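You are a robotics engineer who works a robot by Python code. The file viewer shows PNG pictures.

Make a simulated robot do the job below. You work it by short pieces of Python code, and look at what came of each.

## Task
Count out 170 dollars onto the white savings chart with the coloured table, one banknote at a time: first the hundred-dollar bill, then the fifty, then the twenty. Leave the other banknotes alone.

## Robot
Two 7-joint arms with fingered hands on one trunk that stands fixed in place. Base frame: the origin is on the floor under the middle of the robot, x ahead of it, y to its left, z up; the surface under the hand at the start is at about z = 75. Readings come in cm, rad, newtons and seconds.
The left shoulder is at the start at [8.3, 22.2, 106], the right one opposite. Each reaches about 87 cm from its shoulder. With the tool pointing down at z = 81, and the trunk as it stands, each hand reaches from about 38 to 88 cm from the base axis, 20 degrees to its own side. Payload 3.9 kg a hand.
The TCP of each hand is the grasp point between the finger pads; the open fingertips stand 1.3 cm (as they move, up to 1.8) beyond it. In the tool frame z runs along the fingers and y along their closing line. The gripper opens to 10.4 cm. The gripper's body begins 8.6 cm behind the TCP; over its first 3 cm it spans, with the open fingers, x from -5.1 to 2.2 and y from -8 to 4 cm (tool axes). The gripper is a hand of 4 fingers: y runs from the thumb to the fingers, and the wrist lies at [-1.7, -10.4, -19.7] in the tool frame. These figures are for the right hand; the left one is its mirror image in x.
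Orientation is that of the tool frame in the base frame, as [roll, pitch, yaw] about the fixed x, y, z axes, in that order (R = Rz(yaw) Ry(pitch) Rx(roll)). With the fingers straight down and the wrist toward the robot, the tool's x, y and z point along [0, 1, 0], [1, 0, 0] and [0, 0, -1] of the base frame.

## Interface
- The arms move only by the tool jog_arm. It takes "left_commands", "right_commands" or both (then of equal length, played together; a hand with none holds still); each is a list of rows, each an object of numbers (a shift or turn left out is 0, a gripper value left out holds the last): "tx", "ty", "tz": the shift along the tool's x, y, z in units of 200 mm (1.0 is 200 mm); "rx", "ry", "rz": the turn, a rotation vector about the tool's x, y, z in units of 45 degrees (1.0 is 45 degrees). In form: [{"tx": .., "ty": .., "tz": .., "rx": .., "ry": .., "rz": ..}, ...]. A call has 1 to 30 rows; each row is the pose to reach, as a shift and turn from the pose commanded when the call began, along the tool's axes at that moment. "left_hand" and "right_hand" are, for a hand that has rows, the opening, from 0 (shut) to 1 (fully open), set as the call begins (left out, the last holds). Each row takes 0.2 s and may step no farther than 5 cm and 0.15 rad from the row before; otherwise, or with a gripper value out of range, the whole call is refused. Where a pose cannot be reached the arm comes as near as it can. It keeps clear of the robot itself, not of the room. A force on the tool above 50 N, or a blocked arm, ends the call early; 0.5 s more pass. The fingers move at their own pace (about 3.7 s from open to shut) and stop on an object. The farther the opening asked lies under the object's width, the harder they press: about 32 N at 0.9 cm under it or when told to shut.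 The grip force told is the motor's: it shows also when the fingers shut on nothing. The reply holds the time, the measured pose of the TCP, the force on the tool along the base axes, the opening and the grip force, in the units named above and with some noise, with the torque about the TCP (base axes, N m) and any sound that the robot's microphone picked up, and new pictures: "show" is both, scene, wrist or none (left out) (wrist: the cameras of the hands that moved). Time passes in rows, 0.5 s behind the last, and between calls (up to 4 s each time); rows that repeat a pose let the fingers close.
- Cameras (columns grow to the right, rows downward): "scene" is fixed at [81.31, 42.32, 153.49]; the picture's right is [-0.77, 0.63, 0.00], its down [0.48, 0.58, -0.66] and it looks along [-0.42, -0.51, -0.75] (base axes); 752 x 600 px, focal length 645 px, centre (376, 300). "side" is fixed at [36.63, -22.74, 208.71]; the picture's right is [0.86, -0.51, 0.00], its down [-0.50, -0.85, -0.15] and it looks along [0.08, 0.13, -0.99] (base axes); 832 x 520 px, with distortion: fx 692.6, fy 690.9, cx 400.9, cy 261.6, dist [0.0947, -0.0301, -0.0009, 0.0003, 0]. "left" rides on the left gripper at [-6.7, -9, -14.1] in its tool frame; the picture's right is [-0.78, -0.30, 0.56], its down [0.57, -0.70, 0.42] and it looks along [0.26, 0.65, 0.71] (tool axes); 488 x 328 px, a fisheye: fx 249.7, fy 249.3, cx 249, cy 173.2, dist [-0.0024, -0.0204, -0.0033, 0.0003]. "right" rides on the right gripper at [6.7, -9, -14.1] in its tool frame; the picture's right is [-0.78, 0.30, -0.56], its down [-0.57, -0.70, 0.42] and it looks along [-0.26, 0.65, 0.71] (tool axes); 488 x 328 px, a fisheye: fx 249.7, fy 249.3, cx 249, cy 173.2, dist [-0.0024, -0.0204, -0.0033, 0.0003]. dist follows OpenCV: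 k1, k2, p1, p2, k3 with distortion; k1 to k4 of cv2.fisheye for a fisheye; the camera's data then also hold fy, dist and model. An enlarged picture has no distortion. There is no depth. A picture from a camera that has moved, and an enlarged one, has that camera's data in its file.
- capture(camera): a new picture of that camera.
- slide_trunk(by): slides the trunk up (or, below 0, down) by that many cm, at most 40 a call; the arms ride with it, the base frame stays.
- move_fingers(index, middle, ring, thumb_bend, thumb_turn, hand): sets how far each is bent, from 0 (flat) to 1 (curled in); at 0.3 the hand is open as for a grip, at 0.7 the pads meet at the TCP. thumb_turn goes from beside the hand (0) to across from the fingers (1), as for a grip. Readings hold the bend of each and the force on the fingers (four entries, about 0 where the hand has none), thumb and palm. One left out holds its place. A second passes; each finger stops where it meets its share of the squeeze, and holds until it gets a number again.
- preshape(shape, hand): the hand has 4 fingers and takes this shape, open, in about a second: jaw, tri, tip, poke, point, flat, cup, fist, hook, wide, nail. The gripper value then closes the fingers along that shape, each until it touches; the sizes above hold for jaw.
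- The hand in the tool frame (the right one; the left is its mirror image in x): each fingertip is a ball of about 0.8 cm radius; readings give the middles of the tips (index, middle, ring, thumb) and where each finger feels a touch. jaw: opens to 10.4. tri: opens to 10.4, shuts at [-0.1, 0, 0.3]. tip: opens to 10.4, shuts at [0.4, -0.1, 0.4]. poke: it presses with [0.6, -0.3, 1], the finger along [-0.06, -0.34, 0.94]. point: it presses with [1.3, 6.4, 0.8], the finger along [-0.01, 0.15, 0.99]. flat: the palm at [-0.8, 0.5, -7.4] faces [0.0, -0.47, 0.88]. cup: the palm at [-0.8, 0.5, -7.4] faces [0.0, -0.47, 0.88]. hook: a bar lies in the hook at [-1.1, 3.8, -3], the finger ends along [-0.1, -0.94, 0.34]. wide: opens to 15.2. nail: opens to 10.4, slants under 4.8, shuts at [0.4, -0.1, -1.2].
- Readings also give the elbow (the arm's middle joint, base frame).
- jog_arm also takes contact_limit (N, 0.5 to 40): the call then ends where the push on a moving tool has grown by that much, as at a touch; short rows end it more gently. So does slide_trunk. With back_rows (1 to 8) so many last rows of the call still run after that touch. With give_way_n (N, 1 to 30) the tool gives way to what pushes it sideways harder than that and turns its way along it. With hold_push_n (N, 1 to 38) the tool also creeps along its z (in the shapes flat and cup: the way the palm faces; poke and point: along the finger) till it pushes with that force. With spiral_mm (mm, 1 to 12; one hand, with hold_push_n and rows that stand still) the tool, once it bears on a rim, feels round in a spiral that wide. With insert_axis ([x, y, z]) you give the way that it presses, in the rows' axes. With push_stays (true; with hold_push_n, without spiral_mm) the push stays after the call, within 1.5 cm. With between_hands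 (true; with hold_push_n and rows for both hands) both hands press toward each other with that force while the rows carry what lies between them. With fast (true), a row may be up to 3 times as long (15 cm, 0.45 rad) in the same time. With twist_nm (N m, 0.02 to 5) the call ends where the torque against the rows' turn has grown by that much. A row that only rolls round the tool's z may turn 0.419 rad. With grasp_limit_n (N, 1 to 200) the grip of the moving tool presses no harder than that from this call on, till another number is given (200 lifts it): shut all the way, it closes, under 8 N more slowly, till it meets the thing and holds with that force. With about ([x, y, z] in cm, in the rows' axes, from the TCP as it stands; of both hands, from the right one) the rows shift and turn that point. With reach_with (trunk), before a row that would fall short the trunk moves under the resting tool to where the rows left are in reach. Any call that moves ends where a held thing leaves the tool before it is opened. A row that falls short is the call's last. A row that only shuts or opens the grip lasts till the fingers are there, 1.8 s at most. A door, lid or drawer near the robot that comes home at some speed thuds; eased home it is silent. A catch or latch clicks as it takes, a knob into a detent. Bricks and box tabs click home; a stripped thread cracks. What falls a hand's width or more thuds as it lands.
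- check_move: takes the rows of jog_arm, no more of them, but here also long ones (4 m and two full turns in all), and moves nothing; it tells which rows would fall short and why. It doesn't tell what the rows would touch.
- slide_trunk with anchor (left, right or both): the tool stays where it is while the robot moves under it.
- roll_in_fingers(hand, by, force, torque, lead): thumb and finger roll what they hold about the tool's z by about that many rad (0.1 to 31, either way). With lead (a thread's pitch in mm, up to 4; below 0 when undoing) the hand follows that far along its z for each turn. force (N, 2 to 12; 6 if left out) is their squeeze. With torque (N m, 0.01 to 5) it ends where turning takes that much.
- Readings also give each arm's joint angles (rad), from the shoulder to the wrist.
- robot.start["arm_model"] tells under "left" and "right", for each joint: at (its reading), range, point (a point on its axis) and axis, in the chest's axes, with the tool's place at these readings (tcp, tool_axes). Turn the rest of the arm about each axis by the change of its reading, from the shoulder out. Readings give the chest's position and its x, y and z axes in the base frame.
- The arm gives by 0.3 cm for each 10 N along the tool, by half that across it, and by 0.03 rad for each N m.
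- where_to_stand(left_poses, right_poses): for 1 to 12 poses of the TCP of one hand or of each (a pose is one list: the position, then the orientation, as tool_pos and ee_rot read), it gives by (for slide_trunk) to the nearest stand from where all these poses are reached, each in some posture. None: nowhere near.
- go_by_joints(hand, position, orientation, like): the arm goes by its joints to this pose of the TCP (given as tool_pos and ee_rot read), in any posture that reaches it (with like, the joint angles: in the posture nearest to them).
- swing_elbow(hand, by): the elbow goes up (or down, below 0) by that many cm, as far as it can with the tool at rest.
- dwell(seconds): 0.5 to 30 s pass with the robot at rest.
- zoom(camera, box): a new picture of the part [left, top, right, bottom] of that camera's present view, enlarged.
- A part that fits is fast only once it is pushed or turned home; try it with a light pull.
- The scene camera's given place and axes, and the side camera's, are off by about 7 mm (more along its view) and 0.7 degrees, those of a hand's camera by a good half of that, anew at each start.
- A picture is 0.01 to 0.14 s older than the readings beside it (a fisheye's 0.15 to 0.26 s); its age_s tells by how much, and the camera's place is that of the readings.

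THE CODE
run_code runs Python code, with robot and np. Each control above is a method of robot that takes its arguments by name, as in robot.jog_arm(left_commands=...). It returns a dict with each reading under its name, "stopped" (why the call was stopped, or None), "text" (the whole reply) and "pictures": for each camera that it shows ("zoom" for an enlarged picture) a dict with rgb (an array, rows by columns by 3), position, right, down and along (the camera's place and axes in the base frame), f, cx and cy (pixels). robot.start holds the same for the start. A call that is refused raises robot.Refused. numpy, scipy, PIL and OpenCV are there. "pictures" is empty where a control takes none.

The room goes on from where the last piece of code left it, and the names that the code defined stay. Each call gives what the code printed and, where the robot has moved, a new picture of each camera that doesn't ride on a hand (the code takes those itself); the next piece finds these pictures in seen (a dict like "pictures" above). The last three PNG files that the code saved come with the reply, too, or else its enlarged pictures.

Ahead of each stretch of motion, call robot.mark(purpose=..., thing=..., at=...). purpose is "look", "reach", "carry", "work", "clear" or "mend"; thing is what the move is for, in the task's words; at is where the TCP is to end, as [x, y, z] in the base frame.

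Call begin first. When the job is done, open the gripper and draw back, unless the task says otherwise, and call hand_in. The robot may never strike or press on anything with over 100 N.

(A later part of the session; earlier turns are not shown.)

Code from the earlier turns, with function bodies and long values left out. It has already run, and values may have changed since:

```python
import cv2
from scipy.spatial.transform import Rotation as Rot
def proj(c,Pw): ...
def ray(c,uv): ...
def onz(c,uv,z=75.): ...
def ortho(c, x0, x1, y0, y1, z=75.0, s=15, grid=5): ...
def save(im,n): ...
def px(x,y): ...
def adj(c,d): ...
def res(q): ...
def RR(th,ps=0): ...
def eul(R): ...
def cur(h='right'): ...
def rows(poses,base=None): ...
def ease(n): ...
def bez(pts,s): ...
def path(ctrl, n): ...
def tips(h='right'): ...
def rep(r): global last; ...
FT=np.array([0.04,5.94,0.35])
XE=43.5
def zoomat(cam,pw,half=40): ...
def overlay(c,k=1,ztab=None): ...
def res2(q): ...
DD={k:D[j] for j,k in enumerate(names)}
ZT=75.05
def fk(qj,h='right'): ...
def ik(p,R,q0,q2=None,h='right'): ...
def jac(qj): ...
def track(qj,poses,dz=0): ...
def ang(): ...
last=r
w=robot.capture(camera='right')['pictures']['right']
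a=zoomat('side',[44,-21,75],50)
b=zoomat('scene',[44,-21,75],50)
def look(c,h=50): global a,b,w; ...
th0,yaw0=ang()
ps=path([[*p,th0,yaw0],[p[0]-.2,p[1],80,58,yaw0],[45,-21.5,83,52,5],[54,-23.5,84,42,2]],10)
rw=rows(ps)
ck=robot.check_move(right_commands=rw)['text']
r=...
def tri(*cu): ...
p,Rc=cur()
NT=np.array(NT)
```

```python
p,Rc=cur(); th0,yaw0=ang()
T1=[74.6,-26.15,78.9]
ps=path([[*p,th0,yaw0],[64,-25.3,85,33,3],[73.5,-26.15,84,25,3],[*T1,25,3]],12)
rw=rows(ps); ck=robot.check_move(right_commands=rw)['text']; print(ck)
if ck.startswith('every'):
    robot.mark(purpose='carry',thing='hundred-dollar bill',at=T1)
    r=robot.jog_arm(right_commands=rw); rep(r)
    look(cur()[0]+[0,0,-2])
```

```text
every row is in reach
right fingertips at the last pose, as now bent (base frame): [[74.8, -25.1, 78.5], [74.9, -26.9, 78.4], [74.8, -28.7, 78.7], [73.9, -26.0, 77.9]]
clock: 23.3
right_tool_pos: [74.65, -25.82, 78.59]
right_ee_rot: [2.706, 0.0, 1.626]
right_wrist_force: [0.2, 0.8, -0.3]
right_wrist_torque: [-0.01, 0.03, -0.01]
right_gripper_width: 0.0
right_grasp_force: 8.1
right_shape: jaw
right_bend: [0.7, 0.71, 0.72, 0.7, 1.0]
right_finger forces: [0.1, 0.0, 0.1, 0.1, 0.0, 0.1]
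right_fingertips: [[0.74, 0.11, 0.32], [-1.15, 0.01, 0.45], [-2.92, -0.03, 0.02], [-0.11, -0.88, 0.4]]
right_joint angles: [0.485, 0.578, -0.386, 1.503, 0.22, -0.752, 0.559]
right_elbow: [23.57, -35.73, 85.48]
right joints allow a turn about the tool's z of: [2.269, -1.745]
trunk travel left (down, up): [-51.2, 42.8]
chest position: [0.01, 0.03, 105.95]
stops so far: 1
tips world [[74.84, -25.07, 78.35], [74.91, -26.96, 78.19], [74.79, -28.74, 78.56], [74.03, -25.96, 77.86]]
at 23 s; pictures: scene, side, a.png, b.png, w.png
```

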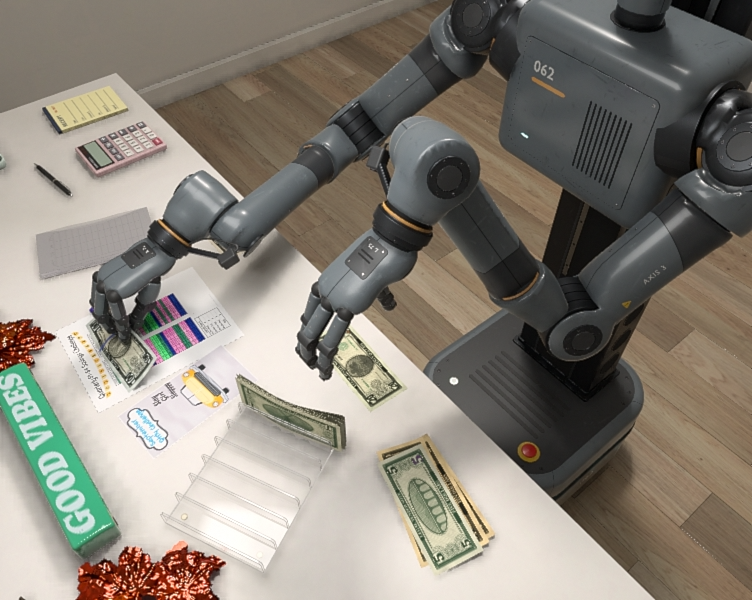

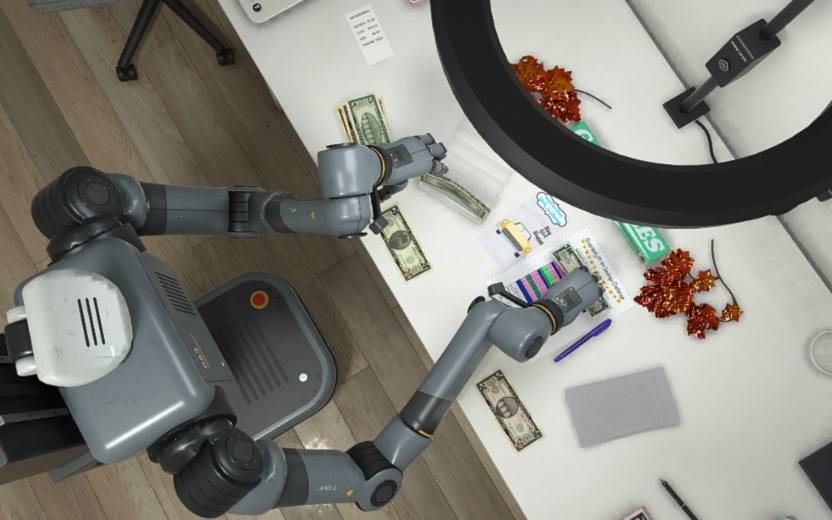

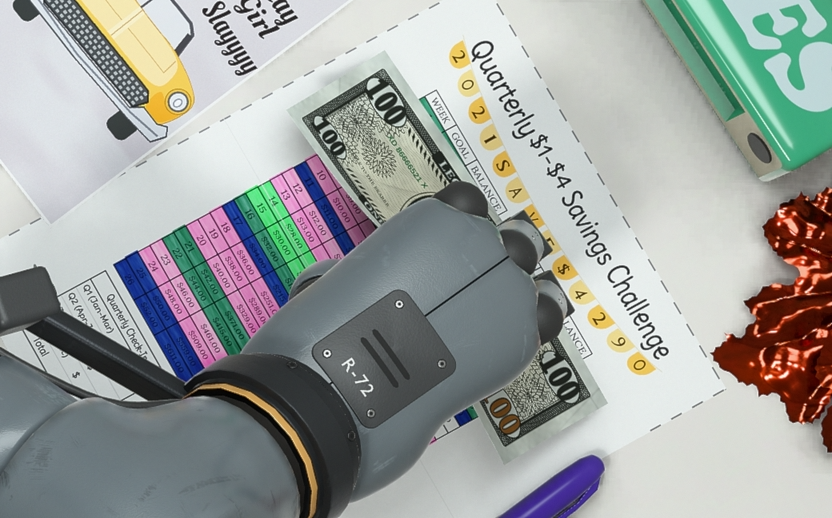

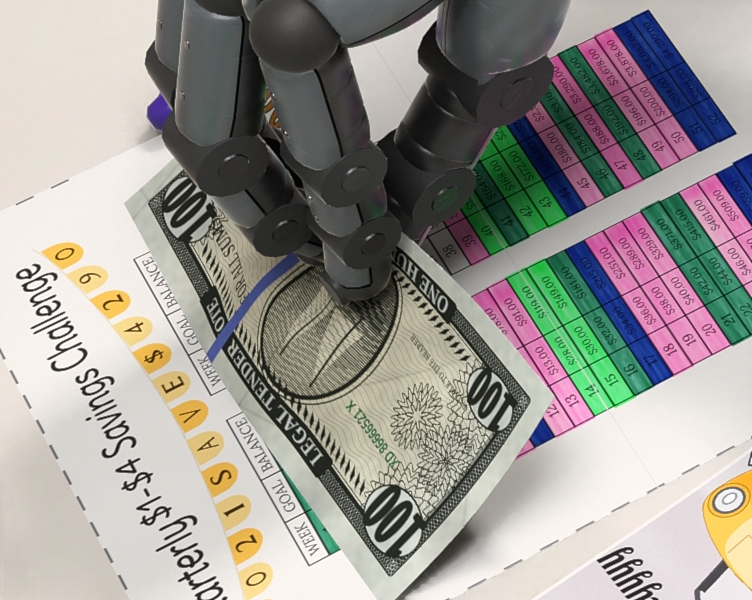

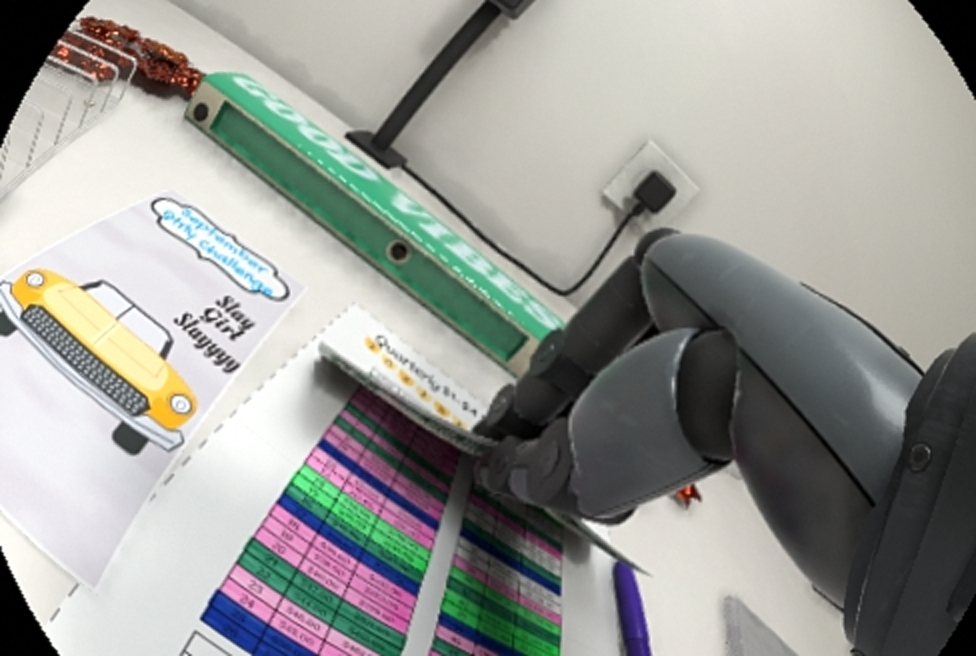

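```python
def release(thing,opening=1.0):
    p,Rc=cur()
    offs=[[0,0,0],[0,0,.1],[0,0,.7],[-.2,0,1.9],[-.7,0,3.6],[-1.6,0,5.4],[-2.8,0,6.9],[-3.8,0,7.7],[-4.2,0,8]]
    ps=[(p+np.array(o),Rc) for o in offs]
    robot.mark(purpose='clear',thing=thing,at=ps[-1][0].tolist())
    r=robot.jog_arm(right_commands=rows(ps),right_hand=opening); rep(r)
release('hundred-dollar bill')
look([73,-26,75],60)
```

```text
clock: 26.6
right_tool_pos: [70.4, -25.99, 86.79]
right_ee_rot: [2.706, 0.0, 1.626]
right_wrist_force: [0.2, -0.5, -0.3]
right_wrist_torque: [0.04, -0.01, 0.01]
right_gripper_width: 9.73
right_grasp_force: 0.1
right_shape: jaw
right_bend: [0.3, 0.3, 0.3, 0.35, 0.98]
right_finger forces: [0.0, 0.0, 0.0, 0.1, 0.0, 0.0]
right_fingertips: [[1.16, 5.88, 0.35], [-1.12, 5.95, 0.44], [-3.53, 6.03, 0.1], [0.0, -6.02, 0.09]]
right_joint angles: [0.443, 0.679, -0.305, 1.803, 0.305, -0.986, 0.56]
right_elbow: [22.27, -38.57, 86.7]
right joints allow a turn about the tool's z of: [2.967, -3.491]
trunk travel left (down, up): [-51.2, 42.8]
chest position: [0.01, 0.03, 105.95]
stops so far: 1
tips world [[75.81, -24.53, 88.95], [76.03, -26.8, 88.9], [76.1, -29.21, 89.24], [64.99, -26.29, 84.17]]
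at 27 s; pictures: scene, side, a.png, b.png, w.png
```

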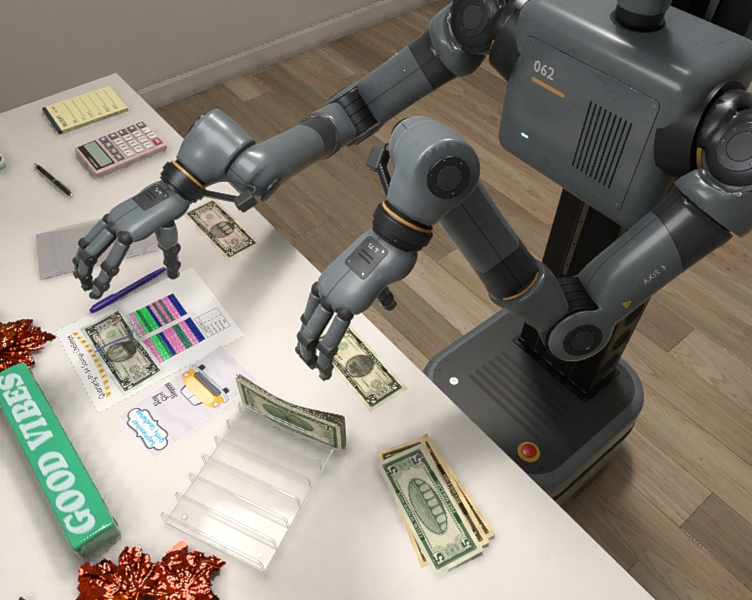

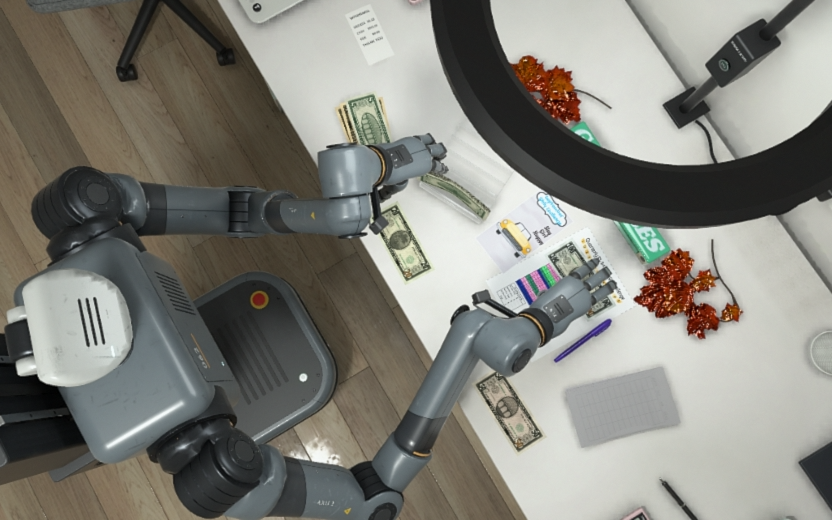

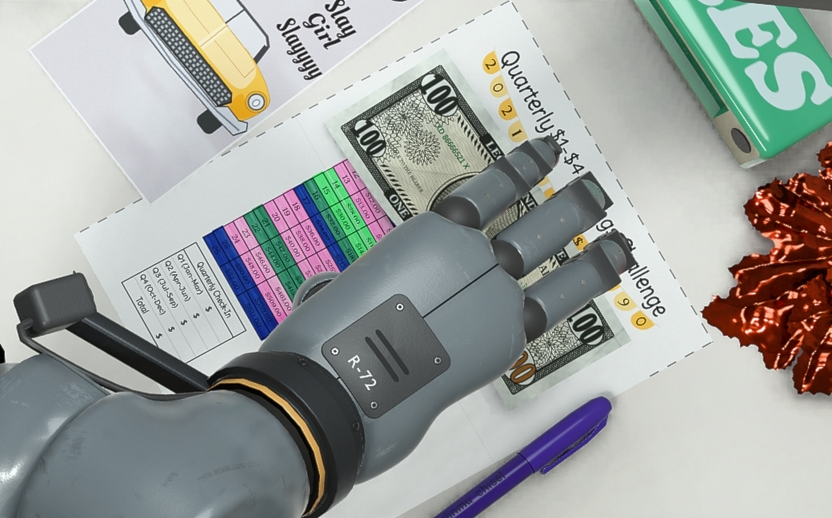

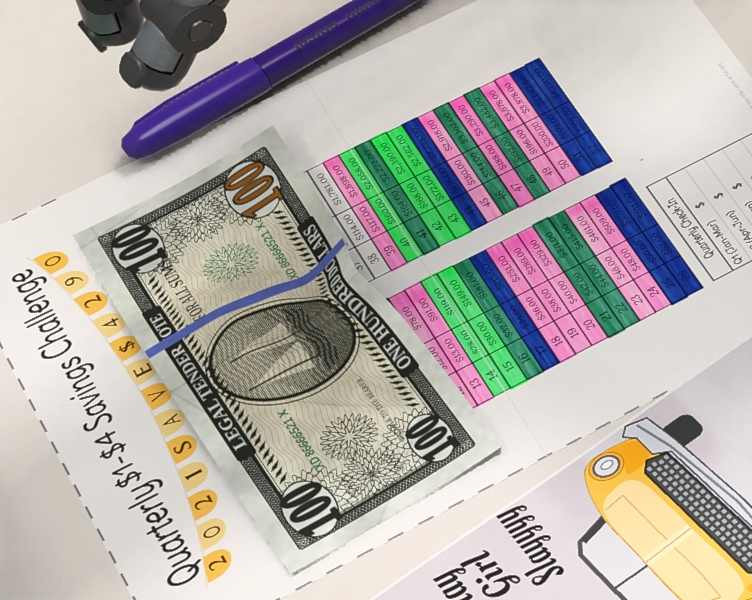

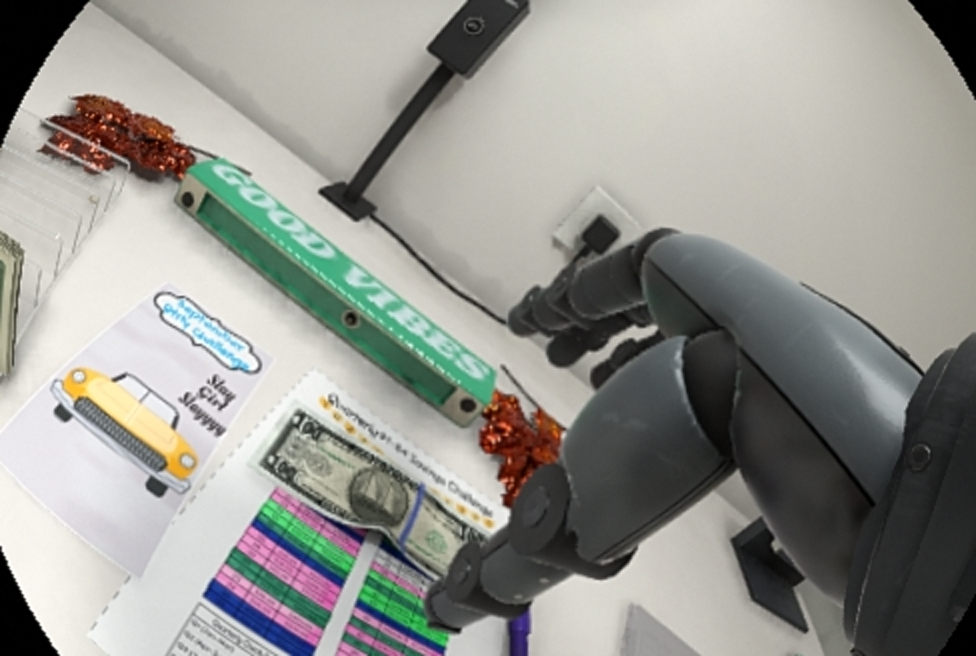

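```python
print('100 corners',onz(b,[(75,237),(275,127),(501,448),(291,572)],ZT).round(1))
wa=dict(w); Rs=Rot.from_euler('xyz',robot.start['right_ee_rot']).as_matrix(); Rn=cur()[1]@Rs.T
wa=adj(w,np.r_[Rn@DD['right'][:3],Rn@DD['right'][3:]])
print('kink',tri((b,(366,277)),(wa,(381/2,527/2))).round(2))
a=zoomat('side',[50,-40,75],50); b=zoomat('scene',[49,-40,75],50)
save(np.hstack([ortho(a,40,57,-50,-30,z=ZT,s=25,grid=1),ortho(b,40,57,-50,-30,z=ZT,s=25,grid=1)]),'a.png')
a2=zoomat('side',[49,-2,75],50); save(ortho(a2,40,57,-12,8,z=ZT,s=35,grid=1),'b.png')
p,Rc=cur(); th0,yaw0=ang()
for dz in (0,14):
  for yw in (1.3,8):
    R=RR(48,yw); pT=np.array([50.9,-40.1,75.77])-R@FT; pre=pT+[0,0,.6]
    ps=path([[*p,th0,yaw0],[50,-38,88,30,yw],[39,-40.3,88,42,yw],[43,-40.3,74.5,48,yw],[*pre,48,yw]],16)
    qa=track(last['right_joint angles'],ps,dz); qb=track(qa,path([[*pre,48,yw],[*(pT-[6.7,0,0]),48,yw]],6),dz); qc=track(qb,path([[*(pT-[6.7,0,0]),48,yw],[42.4,-40.1,75.8,60,yw]],6),dz)
    print(dz,yw,[ (x.round(2).tolist(),fk(x)[0][3].round(1).tolist()) for x in (qa,qb,qc)])
```

```text
100 corners [[ 79.1 -34.   75. ]
 [ 72.5 -34.3  75. ]
 [ 72.5 -18.7  75. ]
 [ 79.1 -18.6  75. ]]
kink [ 73.1  -25.91  76.57]
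0 1.3 [([-0.63, 0.51, 0.04, 2.05, 0.34, 0.07, 0.16], [-8.4, -35.3, 84.6]), ([-0.84, 0.52, 0.05, 2.13, 0.33, 0.21, 0.16], [-13.6, -34.5, 88.5]), ([-0.77, 0.48, 0.05, 2.1, 0.34, 0.37, 0.14], [-12.2, -33.9, 86.7])]
0 8 [([-0.65, 0.8, 0.0, 2.03, 0.71, 0.2, 0.0], [-7.3, -41.8, 89.4]), ([-0.87, 0.83, 0.02, 2.11, 0.68, 0.35, 0.02], [-11.8, -41.4, 93.5]), ([-0.81, 0.8, 0.0, 2.08, 0.67, 0.52, 0.01], [-10.8, -41.1, 91.8])]
14 1.3 [([-0.43, 0.34, -0.02, 1.49, -0.03, 0.44, 0.35], [-3.3, -31.4, 80.2]), ([-0.6, 0.33, -0.02, 1.56, -0.04, 0.54, 0.35], [-8.0, -30.5, 82.1]), ([-0.54, 0.29, 0.01, 1.53, -0.01, 0.71, 0.3], [-6.4, -29.7, 81.0])]
14 8 [([-0.41, 0.55, -0.16, 1.45, 0.16, 0.52, 0.32], [-2.4, -36.7, 82.4]), ([-0.58, 0.55, -0.14, 1.52, 0.15, 0.61, 0.31], [-7.1, -36.0, 84.2]), ([-0.53, 0.5, -0.12, 1.5, 0.17, 0.78, 0.27], [-5.9, -35.0, 83.0])]
at 29 s; pictures: a.png, b.png
```

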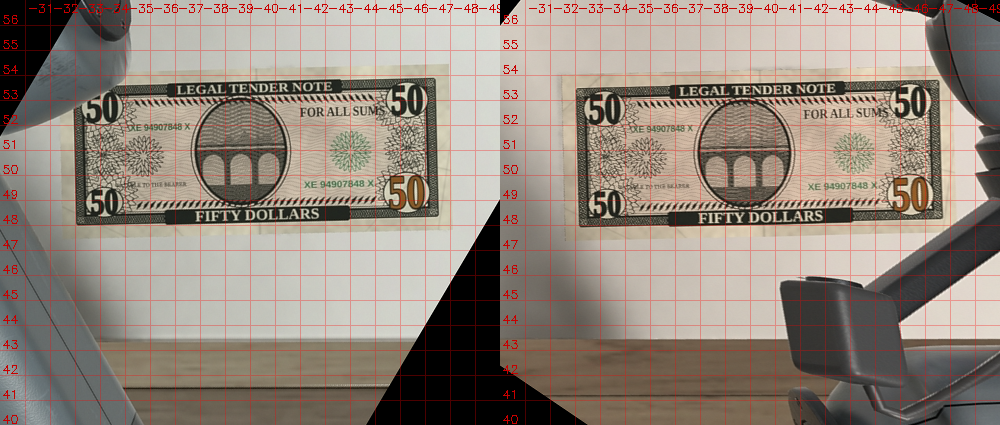

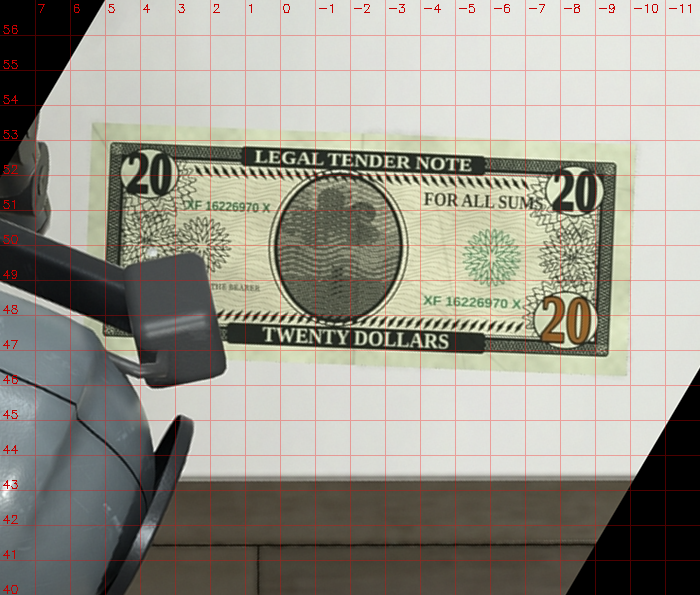

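```python
p,Rc=cur(); th0,yaw0=ang()
def approach(x,y,yw,n=16):
    R=RR(48,yw); pT=np.array([x,y,75.77])-R@FT; pre=pT+[0,0,.6]
    ps=path([[*p,th0,yaw0],[52,.3*p[1]+.7*pT[1],88,28,yw],[38,pT[1],86,38,yw],[42.5,pT[1],74,48,yw],[*pre,48,yw]],n)
    return ps,pT
def clear(ps):
    pts={'thumb':([0,-6,.1],1.2),'thmid':([0,-5.5,-4],1.5),'cam':([6.7,-9,-14.1],2.5),'wrist':([-1.7,-10.4,-19.7],6),'palm':([-.8,.5,-7.4],.3),'fing':(FT,.72)}
    out={}
    for k,(v,rad) in pts.items():
        W=np.array([pp+Rk@np.array(v) for pp,Rk in ps]); W=np.vstack([W,(W[1:]+W[:-1])/2])
        dx=np.maximum(XE-W[:,0],0); dzz=np.maximum(np.maximum(W[:,2]-75.05,72-W[:,2]),0)
        out[k]=round(float(np.hypot(dx,dzz).min()-rad),1)
    return out
for x,y,yw in ((50.9,-40.2,1.3),(50.9,-40.2,5),(49.8,-2.3,-2),(49.8,-2.3,8),(49.8,-2.3,15)):
    ps,pT=approach(x,y,yw)
    more=[(pT-[6.7,0,0],RR(48,yw)),(np.array([42.4,y,75.8]),RR(60,yw)),(np.array([44,y,82]),RR(52,yw)),(np.array([54,.7*y-8,84]),RR(42,yw))]
    print(y,yw,clear(ps),robot.check_move(right_commands=rows(ps+more))['text'].split('\n')[0])
    qa=track(last['right_joint angles'],ps); qb=track(qa,path([[*pT,48,yw],[*(pT-[6.7,0,0]),48,yw]],6)); qc=track(qb,path([[*(pT-[6.7,0,0]),48,yw],[42.4,y,75.8,60,yw]],6))
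    print('    ',[ (x.round(2).tolist(),fk(x)[0][3].round(1).tolist()) for x in (qa,qb,qc)])
```

```text
-40.2 1.3 {'thumb': 2.6, 'thmid': 2.2, 'cam': 11.0, 'wrist': 12.6, 'palm': 2.9, 'fing': 0.6} every row is in reach
     [([-0.63, 0.51, 0.04, 2.05, 0.33, 0.08, 0.17], [-8.3, -35.3, 84.6]), ([-0.84, 0.52, 0.05, 2.12, 0.33, 0.22, 0.17], [-13.6, -34.5, 88.5]), ([-0.77, 0.48, 0.06, 2.09, 0.33, 0.38, 0.15], [-12.1, -33.9, 86.7])]
-40.2 5 {'thumb': 2.6, 'thmid': 2.2, 'cam': 11.3, 'wrist': 12.4, 'palm': 2.8, 'fing': 0.6} every row is in reach
     [([-0.64, 0.66, 0.03, 2.04, 0.54, 0.13, 0.07], [-8.0, -38.9, 87.0]), ([-0.86, 0.68, 0.04, 2.12, 0.53, 0.28, 0.08], [-12.9, -38.3, 91.1]), ([-0.79, 0.65, 0.03, 2.09, 0.53, 0.44, 0.06], [-11.7, -37.9, 89.3])]
-2.3 -2 {'thumb': 3.1, 'thmid': 3.2, 'cam': 11.7, 'wrist': 13.7, 'palm': 3.7, 'fing': 0.6} every row is in reach
     [([-0.05, 0.46, -1.06, 1.87, -1.36, -1.1, 1.68], [7.0, -32.9, 78.9]), ([-0.16, 0.52, -1.16, 1.94, -1.49, -1.18, 1.72], [3.2, -34.3, 79.7]), ([-0.06, 0.53, -1.13, 1.9, -1.61, -1.2, 1.81], [6.4, -34.4, 79.6])]
-2.3 8 {'thumb': 3.0, 'thmid': 3.1, 'cam': 12.7, 'wrist': 13.2, 'palm': 3.5, 'fing': 0.6} every row is in reach
     [([-0.23, 0.47, -0.85, 1.93, -1.48, -0.71, 1.7], [1.9, -33.3, 79.5]), ([-0.36, 0.56, -0.94, 2.01, -1.63, -0.8, 1.8], [-2.0, -35.2, 81.4]), ([-0.23, 0.55, -0.92, 1.96, -1.78, -0.85, 1.95], [1.7, -35.4, 80.5])]
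-2.3 15 {'thumb': 2.9, 'thmid': 2.9, 'cam': 13.0, 'wrist': 12.4, 'palm': 3.3, 'fing': 0.6} every row is in reach
     [([-0.42, 0.32, -0.6, 1.94, -1.72, -0.29, 1.8], [-3.3, -29.4, 79.6]), ([-0.53, 0.49, -0.7, 2.04, -1.87, -0.44, 1.97], [-6.5, -33.3, 82.4]), ([-0.36, 0.52, -0.74, 1.99, -2.0, -0.57, 2.16], [-1.7, -34.7, 81.1])]
at 32 s; pictures: scene, side
```

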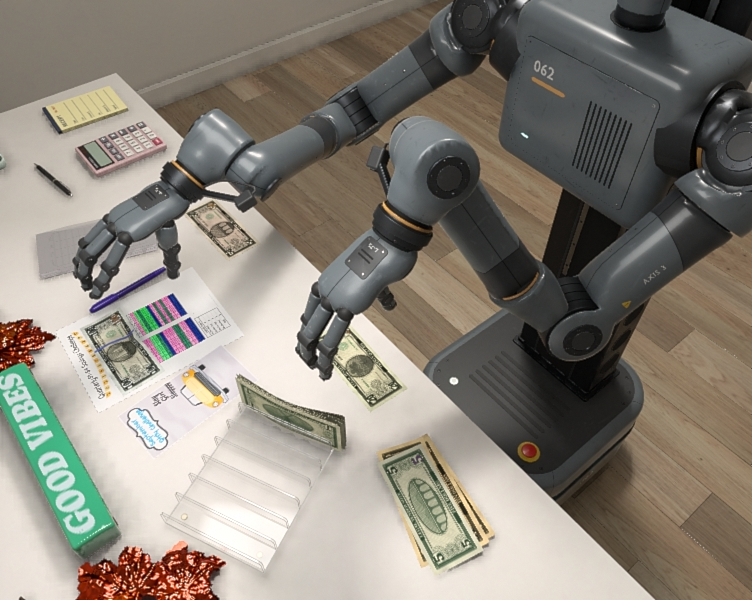

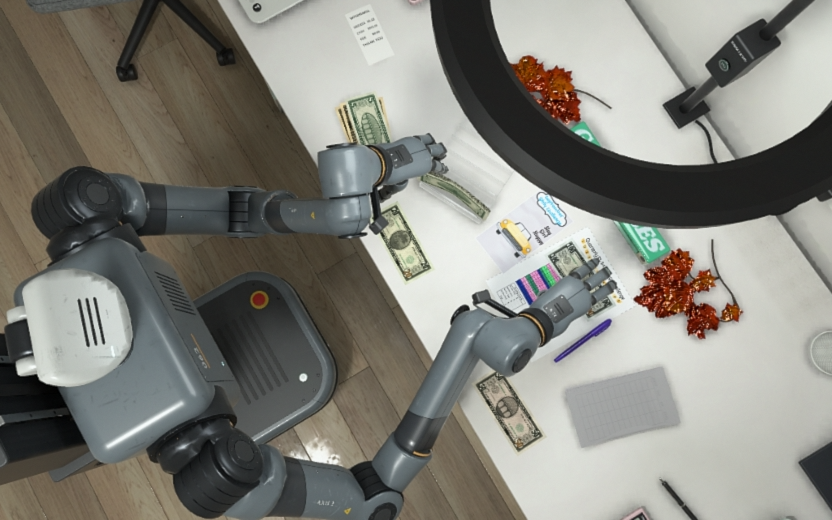

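```python
p,Rc=cur(); th0,yaw0=ang()
ps,pT=approach(50.8,-40.2,3,18)
robot.mark(purpose='reach',thing='fifty-dollar bill',at=pT.tolist())
r=robot.jog_arm(right_commands=rows(ps),show='wrist'); last=r; print(r['stopped'],r['right_tool_pos'],r['right_wrist_force'],tips().round(2).tolist())
w=r['pictures']['right']
def touch(pT,yw):
    p,Rc=cur(); d=p[2]-pT[2]+.5; n=int(np.ceil(d/.15))
    ps=[(np.r_[p[:2]+(pT[:2]-p[:2])*min(1,k/2),p[2]-d*k/n],RR(48,yw)) for k in range(1,n+1)]
    r=robot.jog_arm(right_commands=rows(ps),contact_limit=2.0); rep(r)
if not r['stopped']: touch(pT,3)
a=zoomat('side',[48,-40,75],50)
save(overlay(a),'a.png');save(cv2.resize(w['rgb'],None,fx=2,fy=2,interpolation=cv2.INTER_CUBIC),'w.png')
```

```text
None [46.5, -40.31, 72.12] [-1.4, 0.8, 0.2] [[50.63, -38.93, 76.25], [50.86, -41.2, 76.24], [50.79, -43.62, 76.54], [42.54, -40.52, 67.59]]
clock: 38.2
right_tool_pos: [46.64, -40.54, 71.55]
right_ee_rot: [2.302, 0.001, 1.623]
right_wrist_force: [-0.4, -1.1, 0.8]
right_wrist_torque: [0.01, -0.03, -0.04]
right_gripper_width: 9.72
right_grasp_force: 0.0
right_shape: jaw
right_bend: [0.3, 0.3, 0.3, 0.35, 0.98]
right_finger forces: [0.1, 0.0, 0.1, 0.1, 0.1, 0.1]
right_fingertips: [[1.21, 5.97, 0.31], [-1.16, 5.97, 0.26], [-3.53, 6.03, 0.1], [0.02, -6.17, 0.04]]
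right_joint angles: [-0.628, 0.569, 0.028, 2.028, 0.421, 0.112, 0.119]
right_elbow: [-8.02, -36.78, 85.36]
right joints allow a turn about the tool's z of: [0.524, -4.538]
trunk travel left (down, up): [-51.1, 42.9]
chest position: [-0.04, 0.08, 105.85]
stops so far: 1
stopped in row 7 (right hand): the force on the tool changed by as much as was asked; the commanded pose now lies on the row's line, as far along as the tool got
tips world [[50.79, -39.11, 75.79], [50.87, -41.48, 75.82], [50.92, -43.85, 75.98], [42.55, -40.74, 66.93]]
at 38 s; pictures: scene, side, a.png, w.png
```

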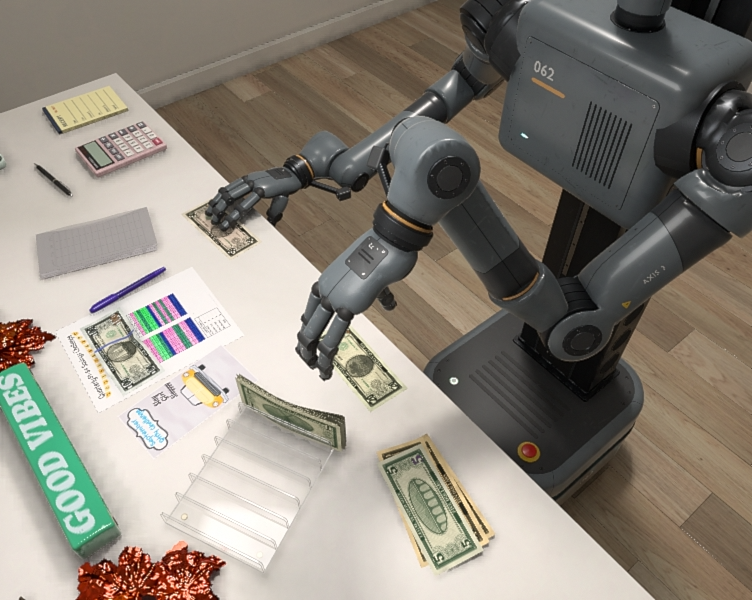

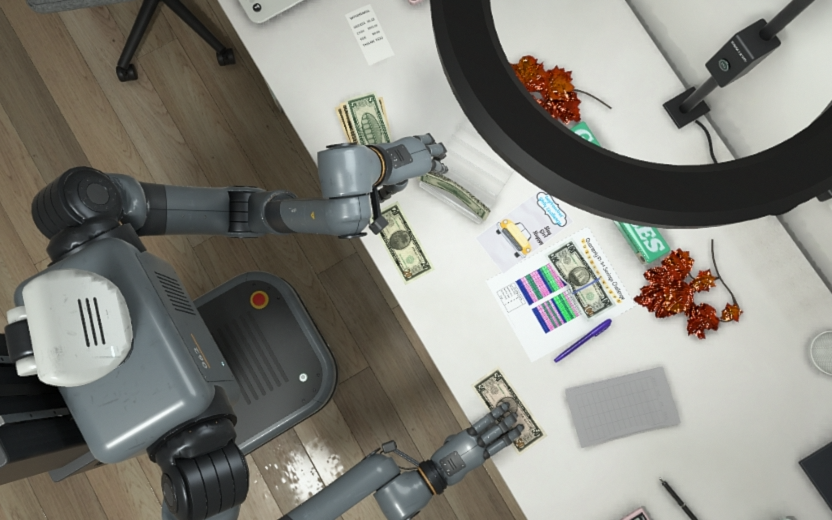

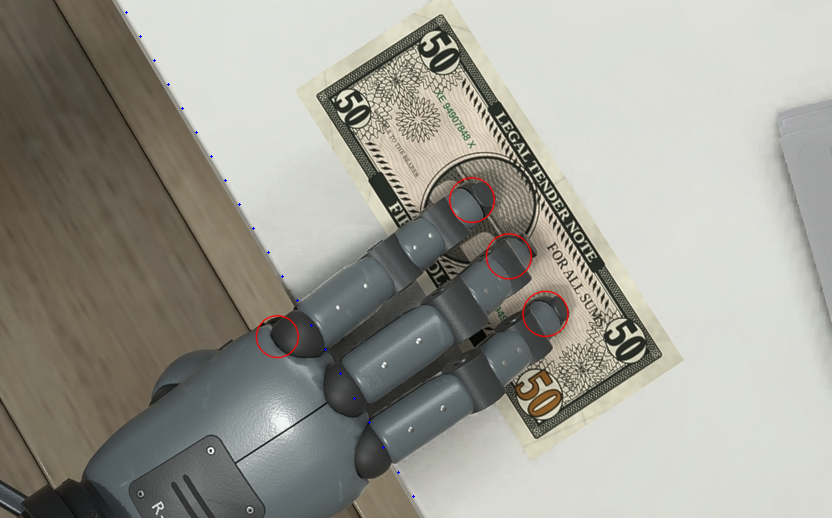

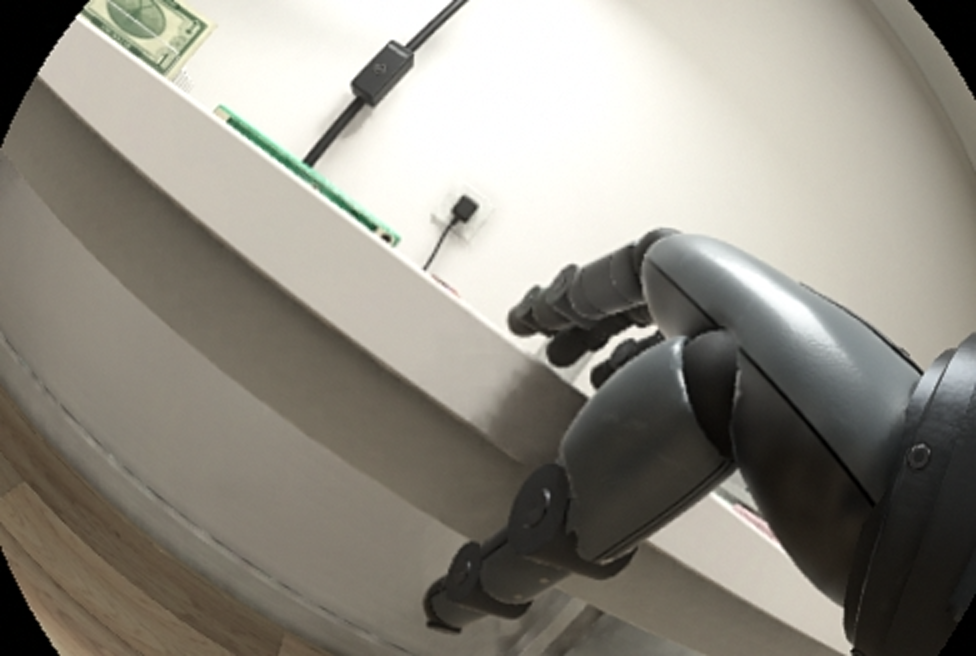

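```python
cn=onz(a,[(295,93),(684,361)],ZT).mean(0); print(cn)
def drag(dist,thing,depth=.15,dyaw=0):
    p,Rc=cur(); f0=p+Rc@FT; ps=[]
    for s in ease(12):
        Rk=Rot.from_euler('z',dyaw*s,degrees=True).as_matrix()@Rc
        ps.append((f0-[dist*s,0,depth]-Rk@FT,Rk))
    robot.mark(purpose='work',thing=thing,at=ps[-1][0].tolist())
    r=robot.jog_arm(right_commands=rows(ps)); rep(r)
drag(cn[0]-44.5,'fifty-dollar bill')
a=zoomat('side',[44,-40,75],50); b=zoomat('scene',[44,-40,75],50)
save(overlay(a),'a.png');save(overlay(b),'b.png');save(ortho(a,38,52,-51,-29,z=ZT,s=40,grid=1),'w.png')
```

```text
[ 50.8866611  -40.28811372  75.05      ]
clock: 41.4
right_tool_pos: [40.26, -40.5, 71.54]
right_ee_rot: [2.302, -0.003, 1.624]
right_wrist_force: [0.3, -0.1, 3.3]
right_wrist_torque: [0.0, -0.12, 0.04]
right_gripper_width: 9.49
right_grasp_force: 0.0
right_shape: jaw
right_bend: [0.3, 0.3, 0.3, 0.35, 0.98]
right_finger forces: [0.1, 0.1, 0.0, 0.1, 0.1, 0.1]
right_fingertips: [[1.13, 5.88, 0.19], [-1.09, 6.13, 0.4], [-3.53, 6.03, 0.1], [0.02, -6.17, 0.04]]
right_joint angles: [-0.84, 0.588, 0.045, 2.115, 0.407, 0.239, 0.141]
right_elbow: [-13.42, -36.33, 88.9]
right joints allow a turn about the tool's z of: [0.524, -4.363]
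trunk travel left (down, up): [-51.1, 42.9]
chest position: [-0.05, 0.1, 105.86]
stops so far: 1
tips world [[44.26, -39.17, 75.79], [44.7, -41.37, 75.83], [44.54, -43.82, 75.95], [36.17, -40.68, 66.92]]
at 42 s; pictures: scene, side, a.png, b.png, w.png
```

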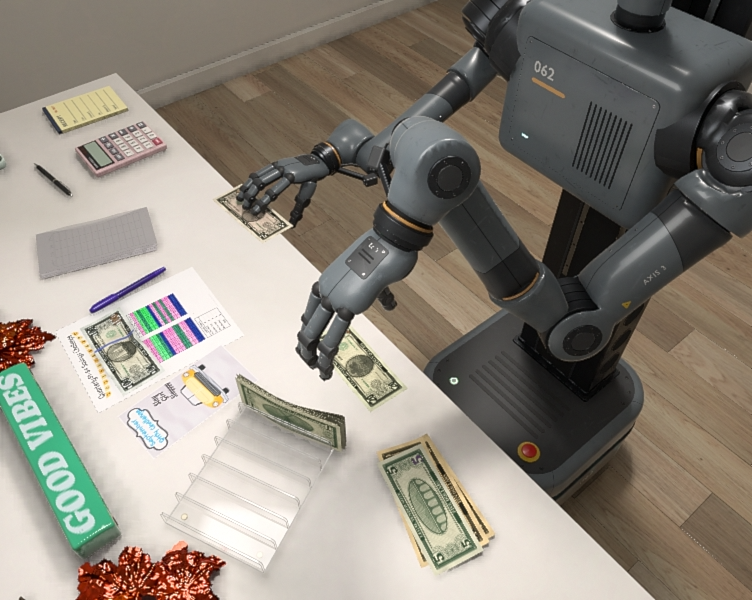

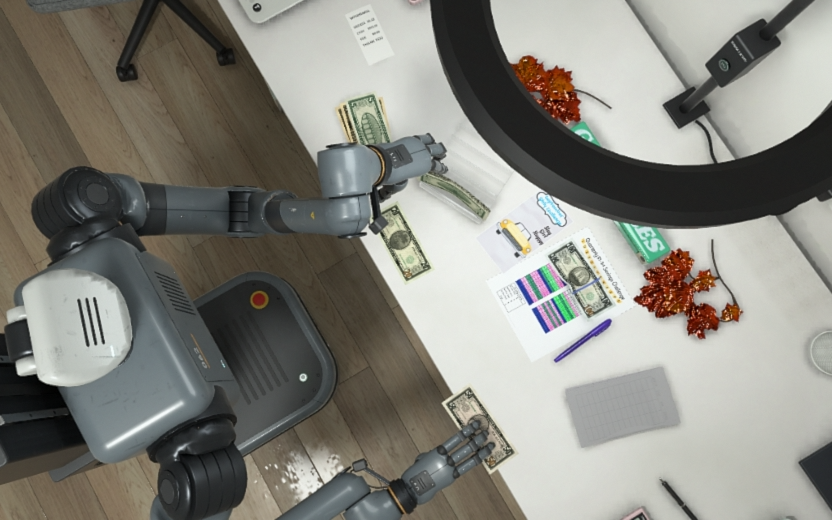

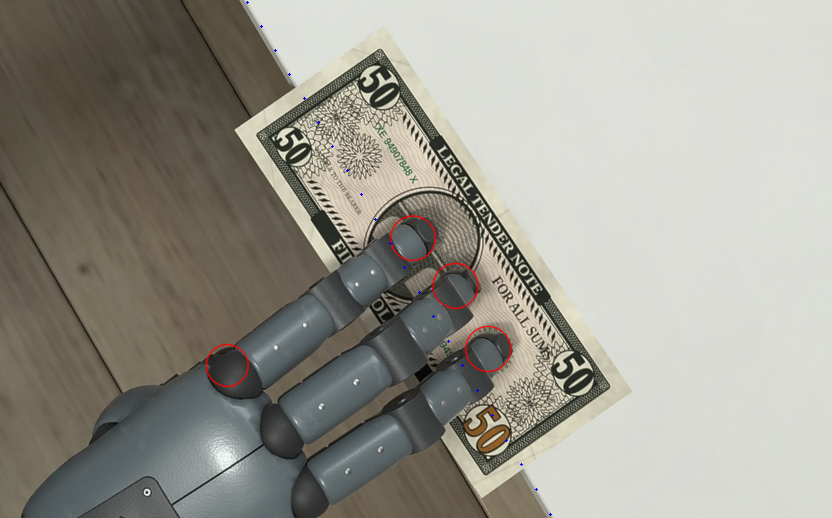

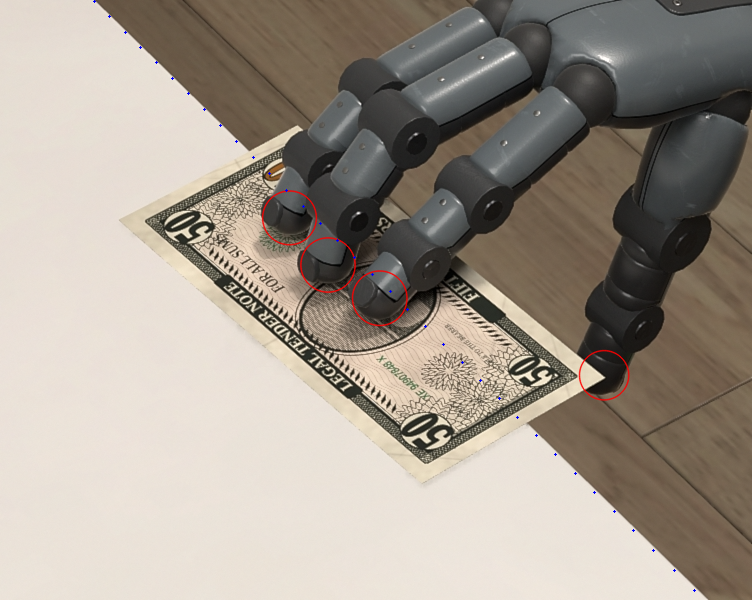

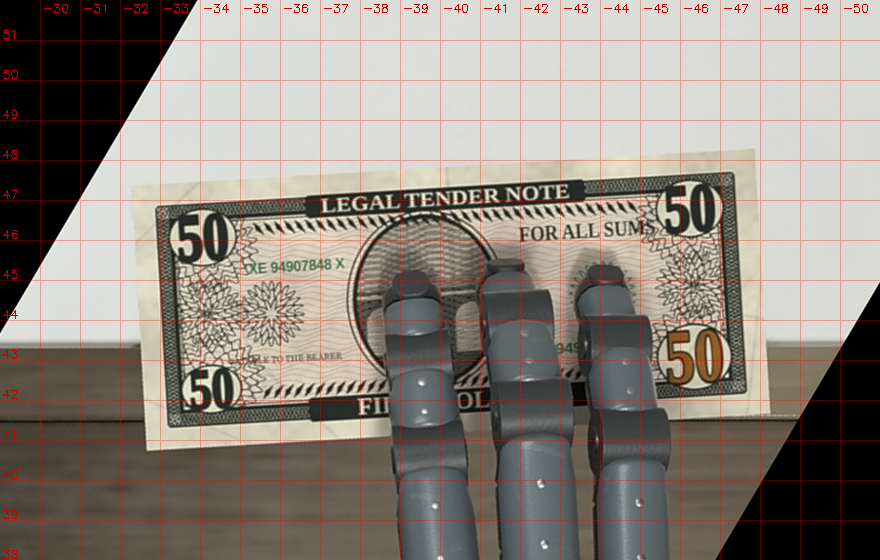

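```python
def around(G,yw,thing,op=.25):
    global last
    p,Rc=cur(); th0,yaw0=ang()
    robot.mark(purpose='reach',thing=thing,at=list(map(float,G)))
    base=(p-[0,0,.1],Rc)
    ps=path([[*base[0],th0,yaw0],[*(p+[0,0,.8]),th0,yaw0],[*(p+[.3,0,1.3]),51,yaw0]],3)
    r=robot.jog_arm(right_commands=rows(ps,base)); last=r
    if r['stopped']: rep(r); return False
    base=ps[-1]
    ps=path([[*base[0],51,yaw0],[*G,60,yw]],10)
    r=robot.jog_arm(right_commands=rows(ps,base),right_hand=op,grasp_limit_n=8); rep(r)
    return not r['stopped']
ok=around([42.5,-40.85,75.6],3.4,'fifty-dollar bill')
if ok:
    r=robot.move_fingers(hand='right',index=.65,middle=.65,ring=.62,thumb_bend=.62,thumb_turn=.94); rep(r)
look([44,-40,75])
```

```text
clock: 45.2
right_tool_pos: [42.54, -40.72, 75.44]
right_ee_rot: [2.102, -0.004, 1.633]
right_wrist_force: [1.0, -0.1, -0.1]
right_wrist_torque: [0.01, -0.03, 0.03]
right_gripper_width: 2.51
right_grasp_force: 0.0
right_shape: jaw
right_bend: [0.6, 0.6, 0.6, 0.6, 1.0]
right_finger forces: [0.0, 0.0, 0.0, 0.0, 0.1, 0.0]
right_fingertips: [[0.96, 2.15, 0.46], [-1.11, 2.03, 0.42], [-3.1, 2.08, 0.01], [0.0, -2.03, 0.32]]
right_joint angles: [-0.778, 0.576, 0.052, 2.075, 0.414, 0.41, 0.138]
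right_elbow: [-11.85, -36.46, 87.95]
right joints allow a turn about the tool's z of: [0.698, -4.538]
trunk travel left (down, up): [-51.1, 42.9]
chest position: [-0.02, 0.07, 105.85]
stops so far: 1
tips world [[43.96, -39.68, 77.06], [44.0, -41.75, 76.97], [43.79, -43.76, 77.22], [41.79, -40.76, 73.53]]
clock: 46.3
right_tool_pos: [42.55, -40.71, 75.43]
right_ee_rot: [2.102, -0.004, 1.633]
right_wrist_force: [-0.9, 0.7, 0.4]
right_mean force: [-0.26, 0.15, 0.03]
right_wrist_torque: [-0.01, 0.0, 0.01]
right_gripper_width: 2.03
right_grasp_force: 0.2
right_shape: fingers
right_bend: [0.64, 0.65, 0.62, 0.61, 0.96]
right_finger forces: [0.1, 0.0, 0.0, 0.0, 0.0, 0.0]
right_fingertips: [[0.84, 1.45, 0.39], [-1.14, 1.49, 0.42], [-3.07, 1.93, -0.04], [0.83, -2.01, 0.25]]
right_joint angles: [-0.778, 0.576, 0.051, 2.075, 0.414, 0.412, 0.138]
right_elbow: [-11.85, -36.46, 87.95]
trunk travel left (down, up): [-51.1, 42.9]
chest position: [-0.02, 0.07, 105.86]
stops so far: 1
tips world [[43.57, -39.81, 76.49], [43.74, -41.78, 76.5], [43.68, -43.72, 77.1], [41.7, -39.92, 73.57]]
at 46 s; pictures: scene, side, a.png, b.png, w.png
```

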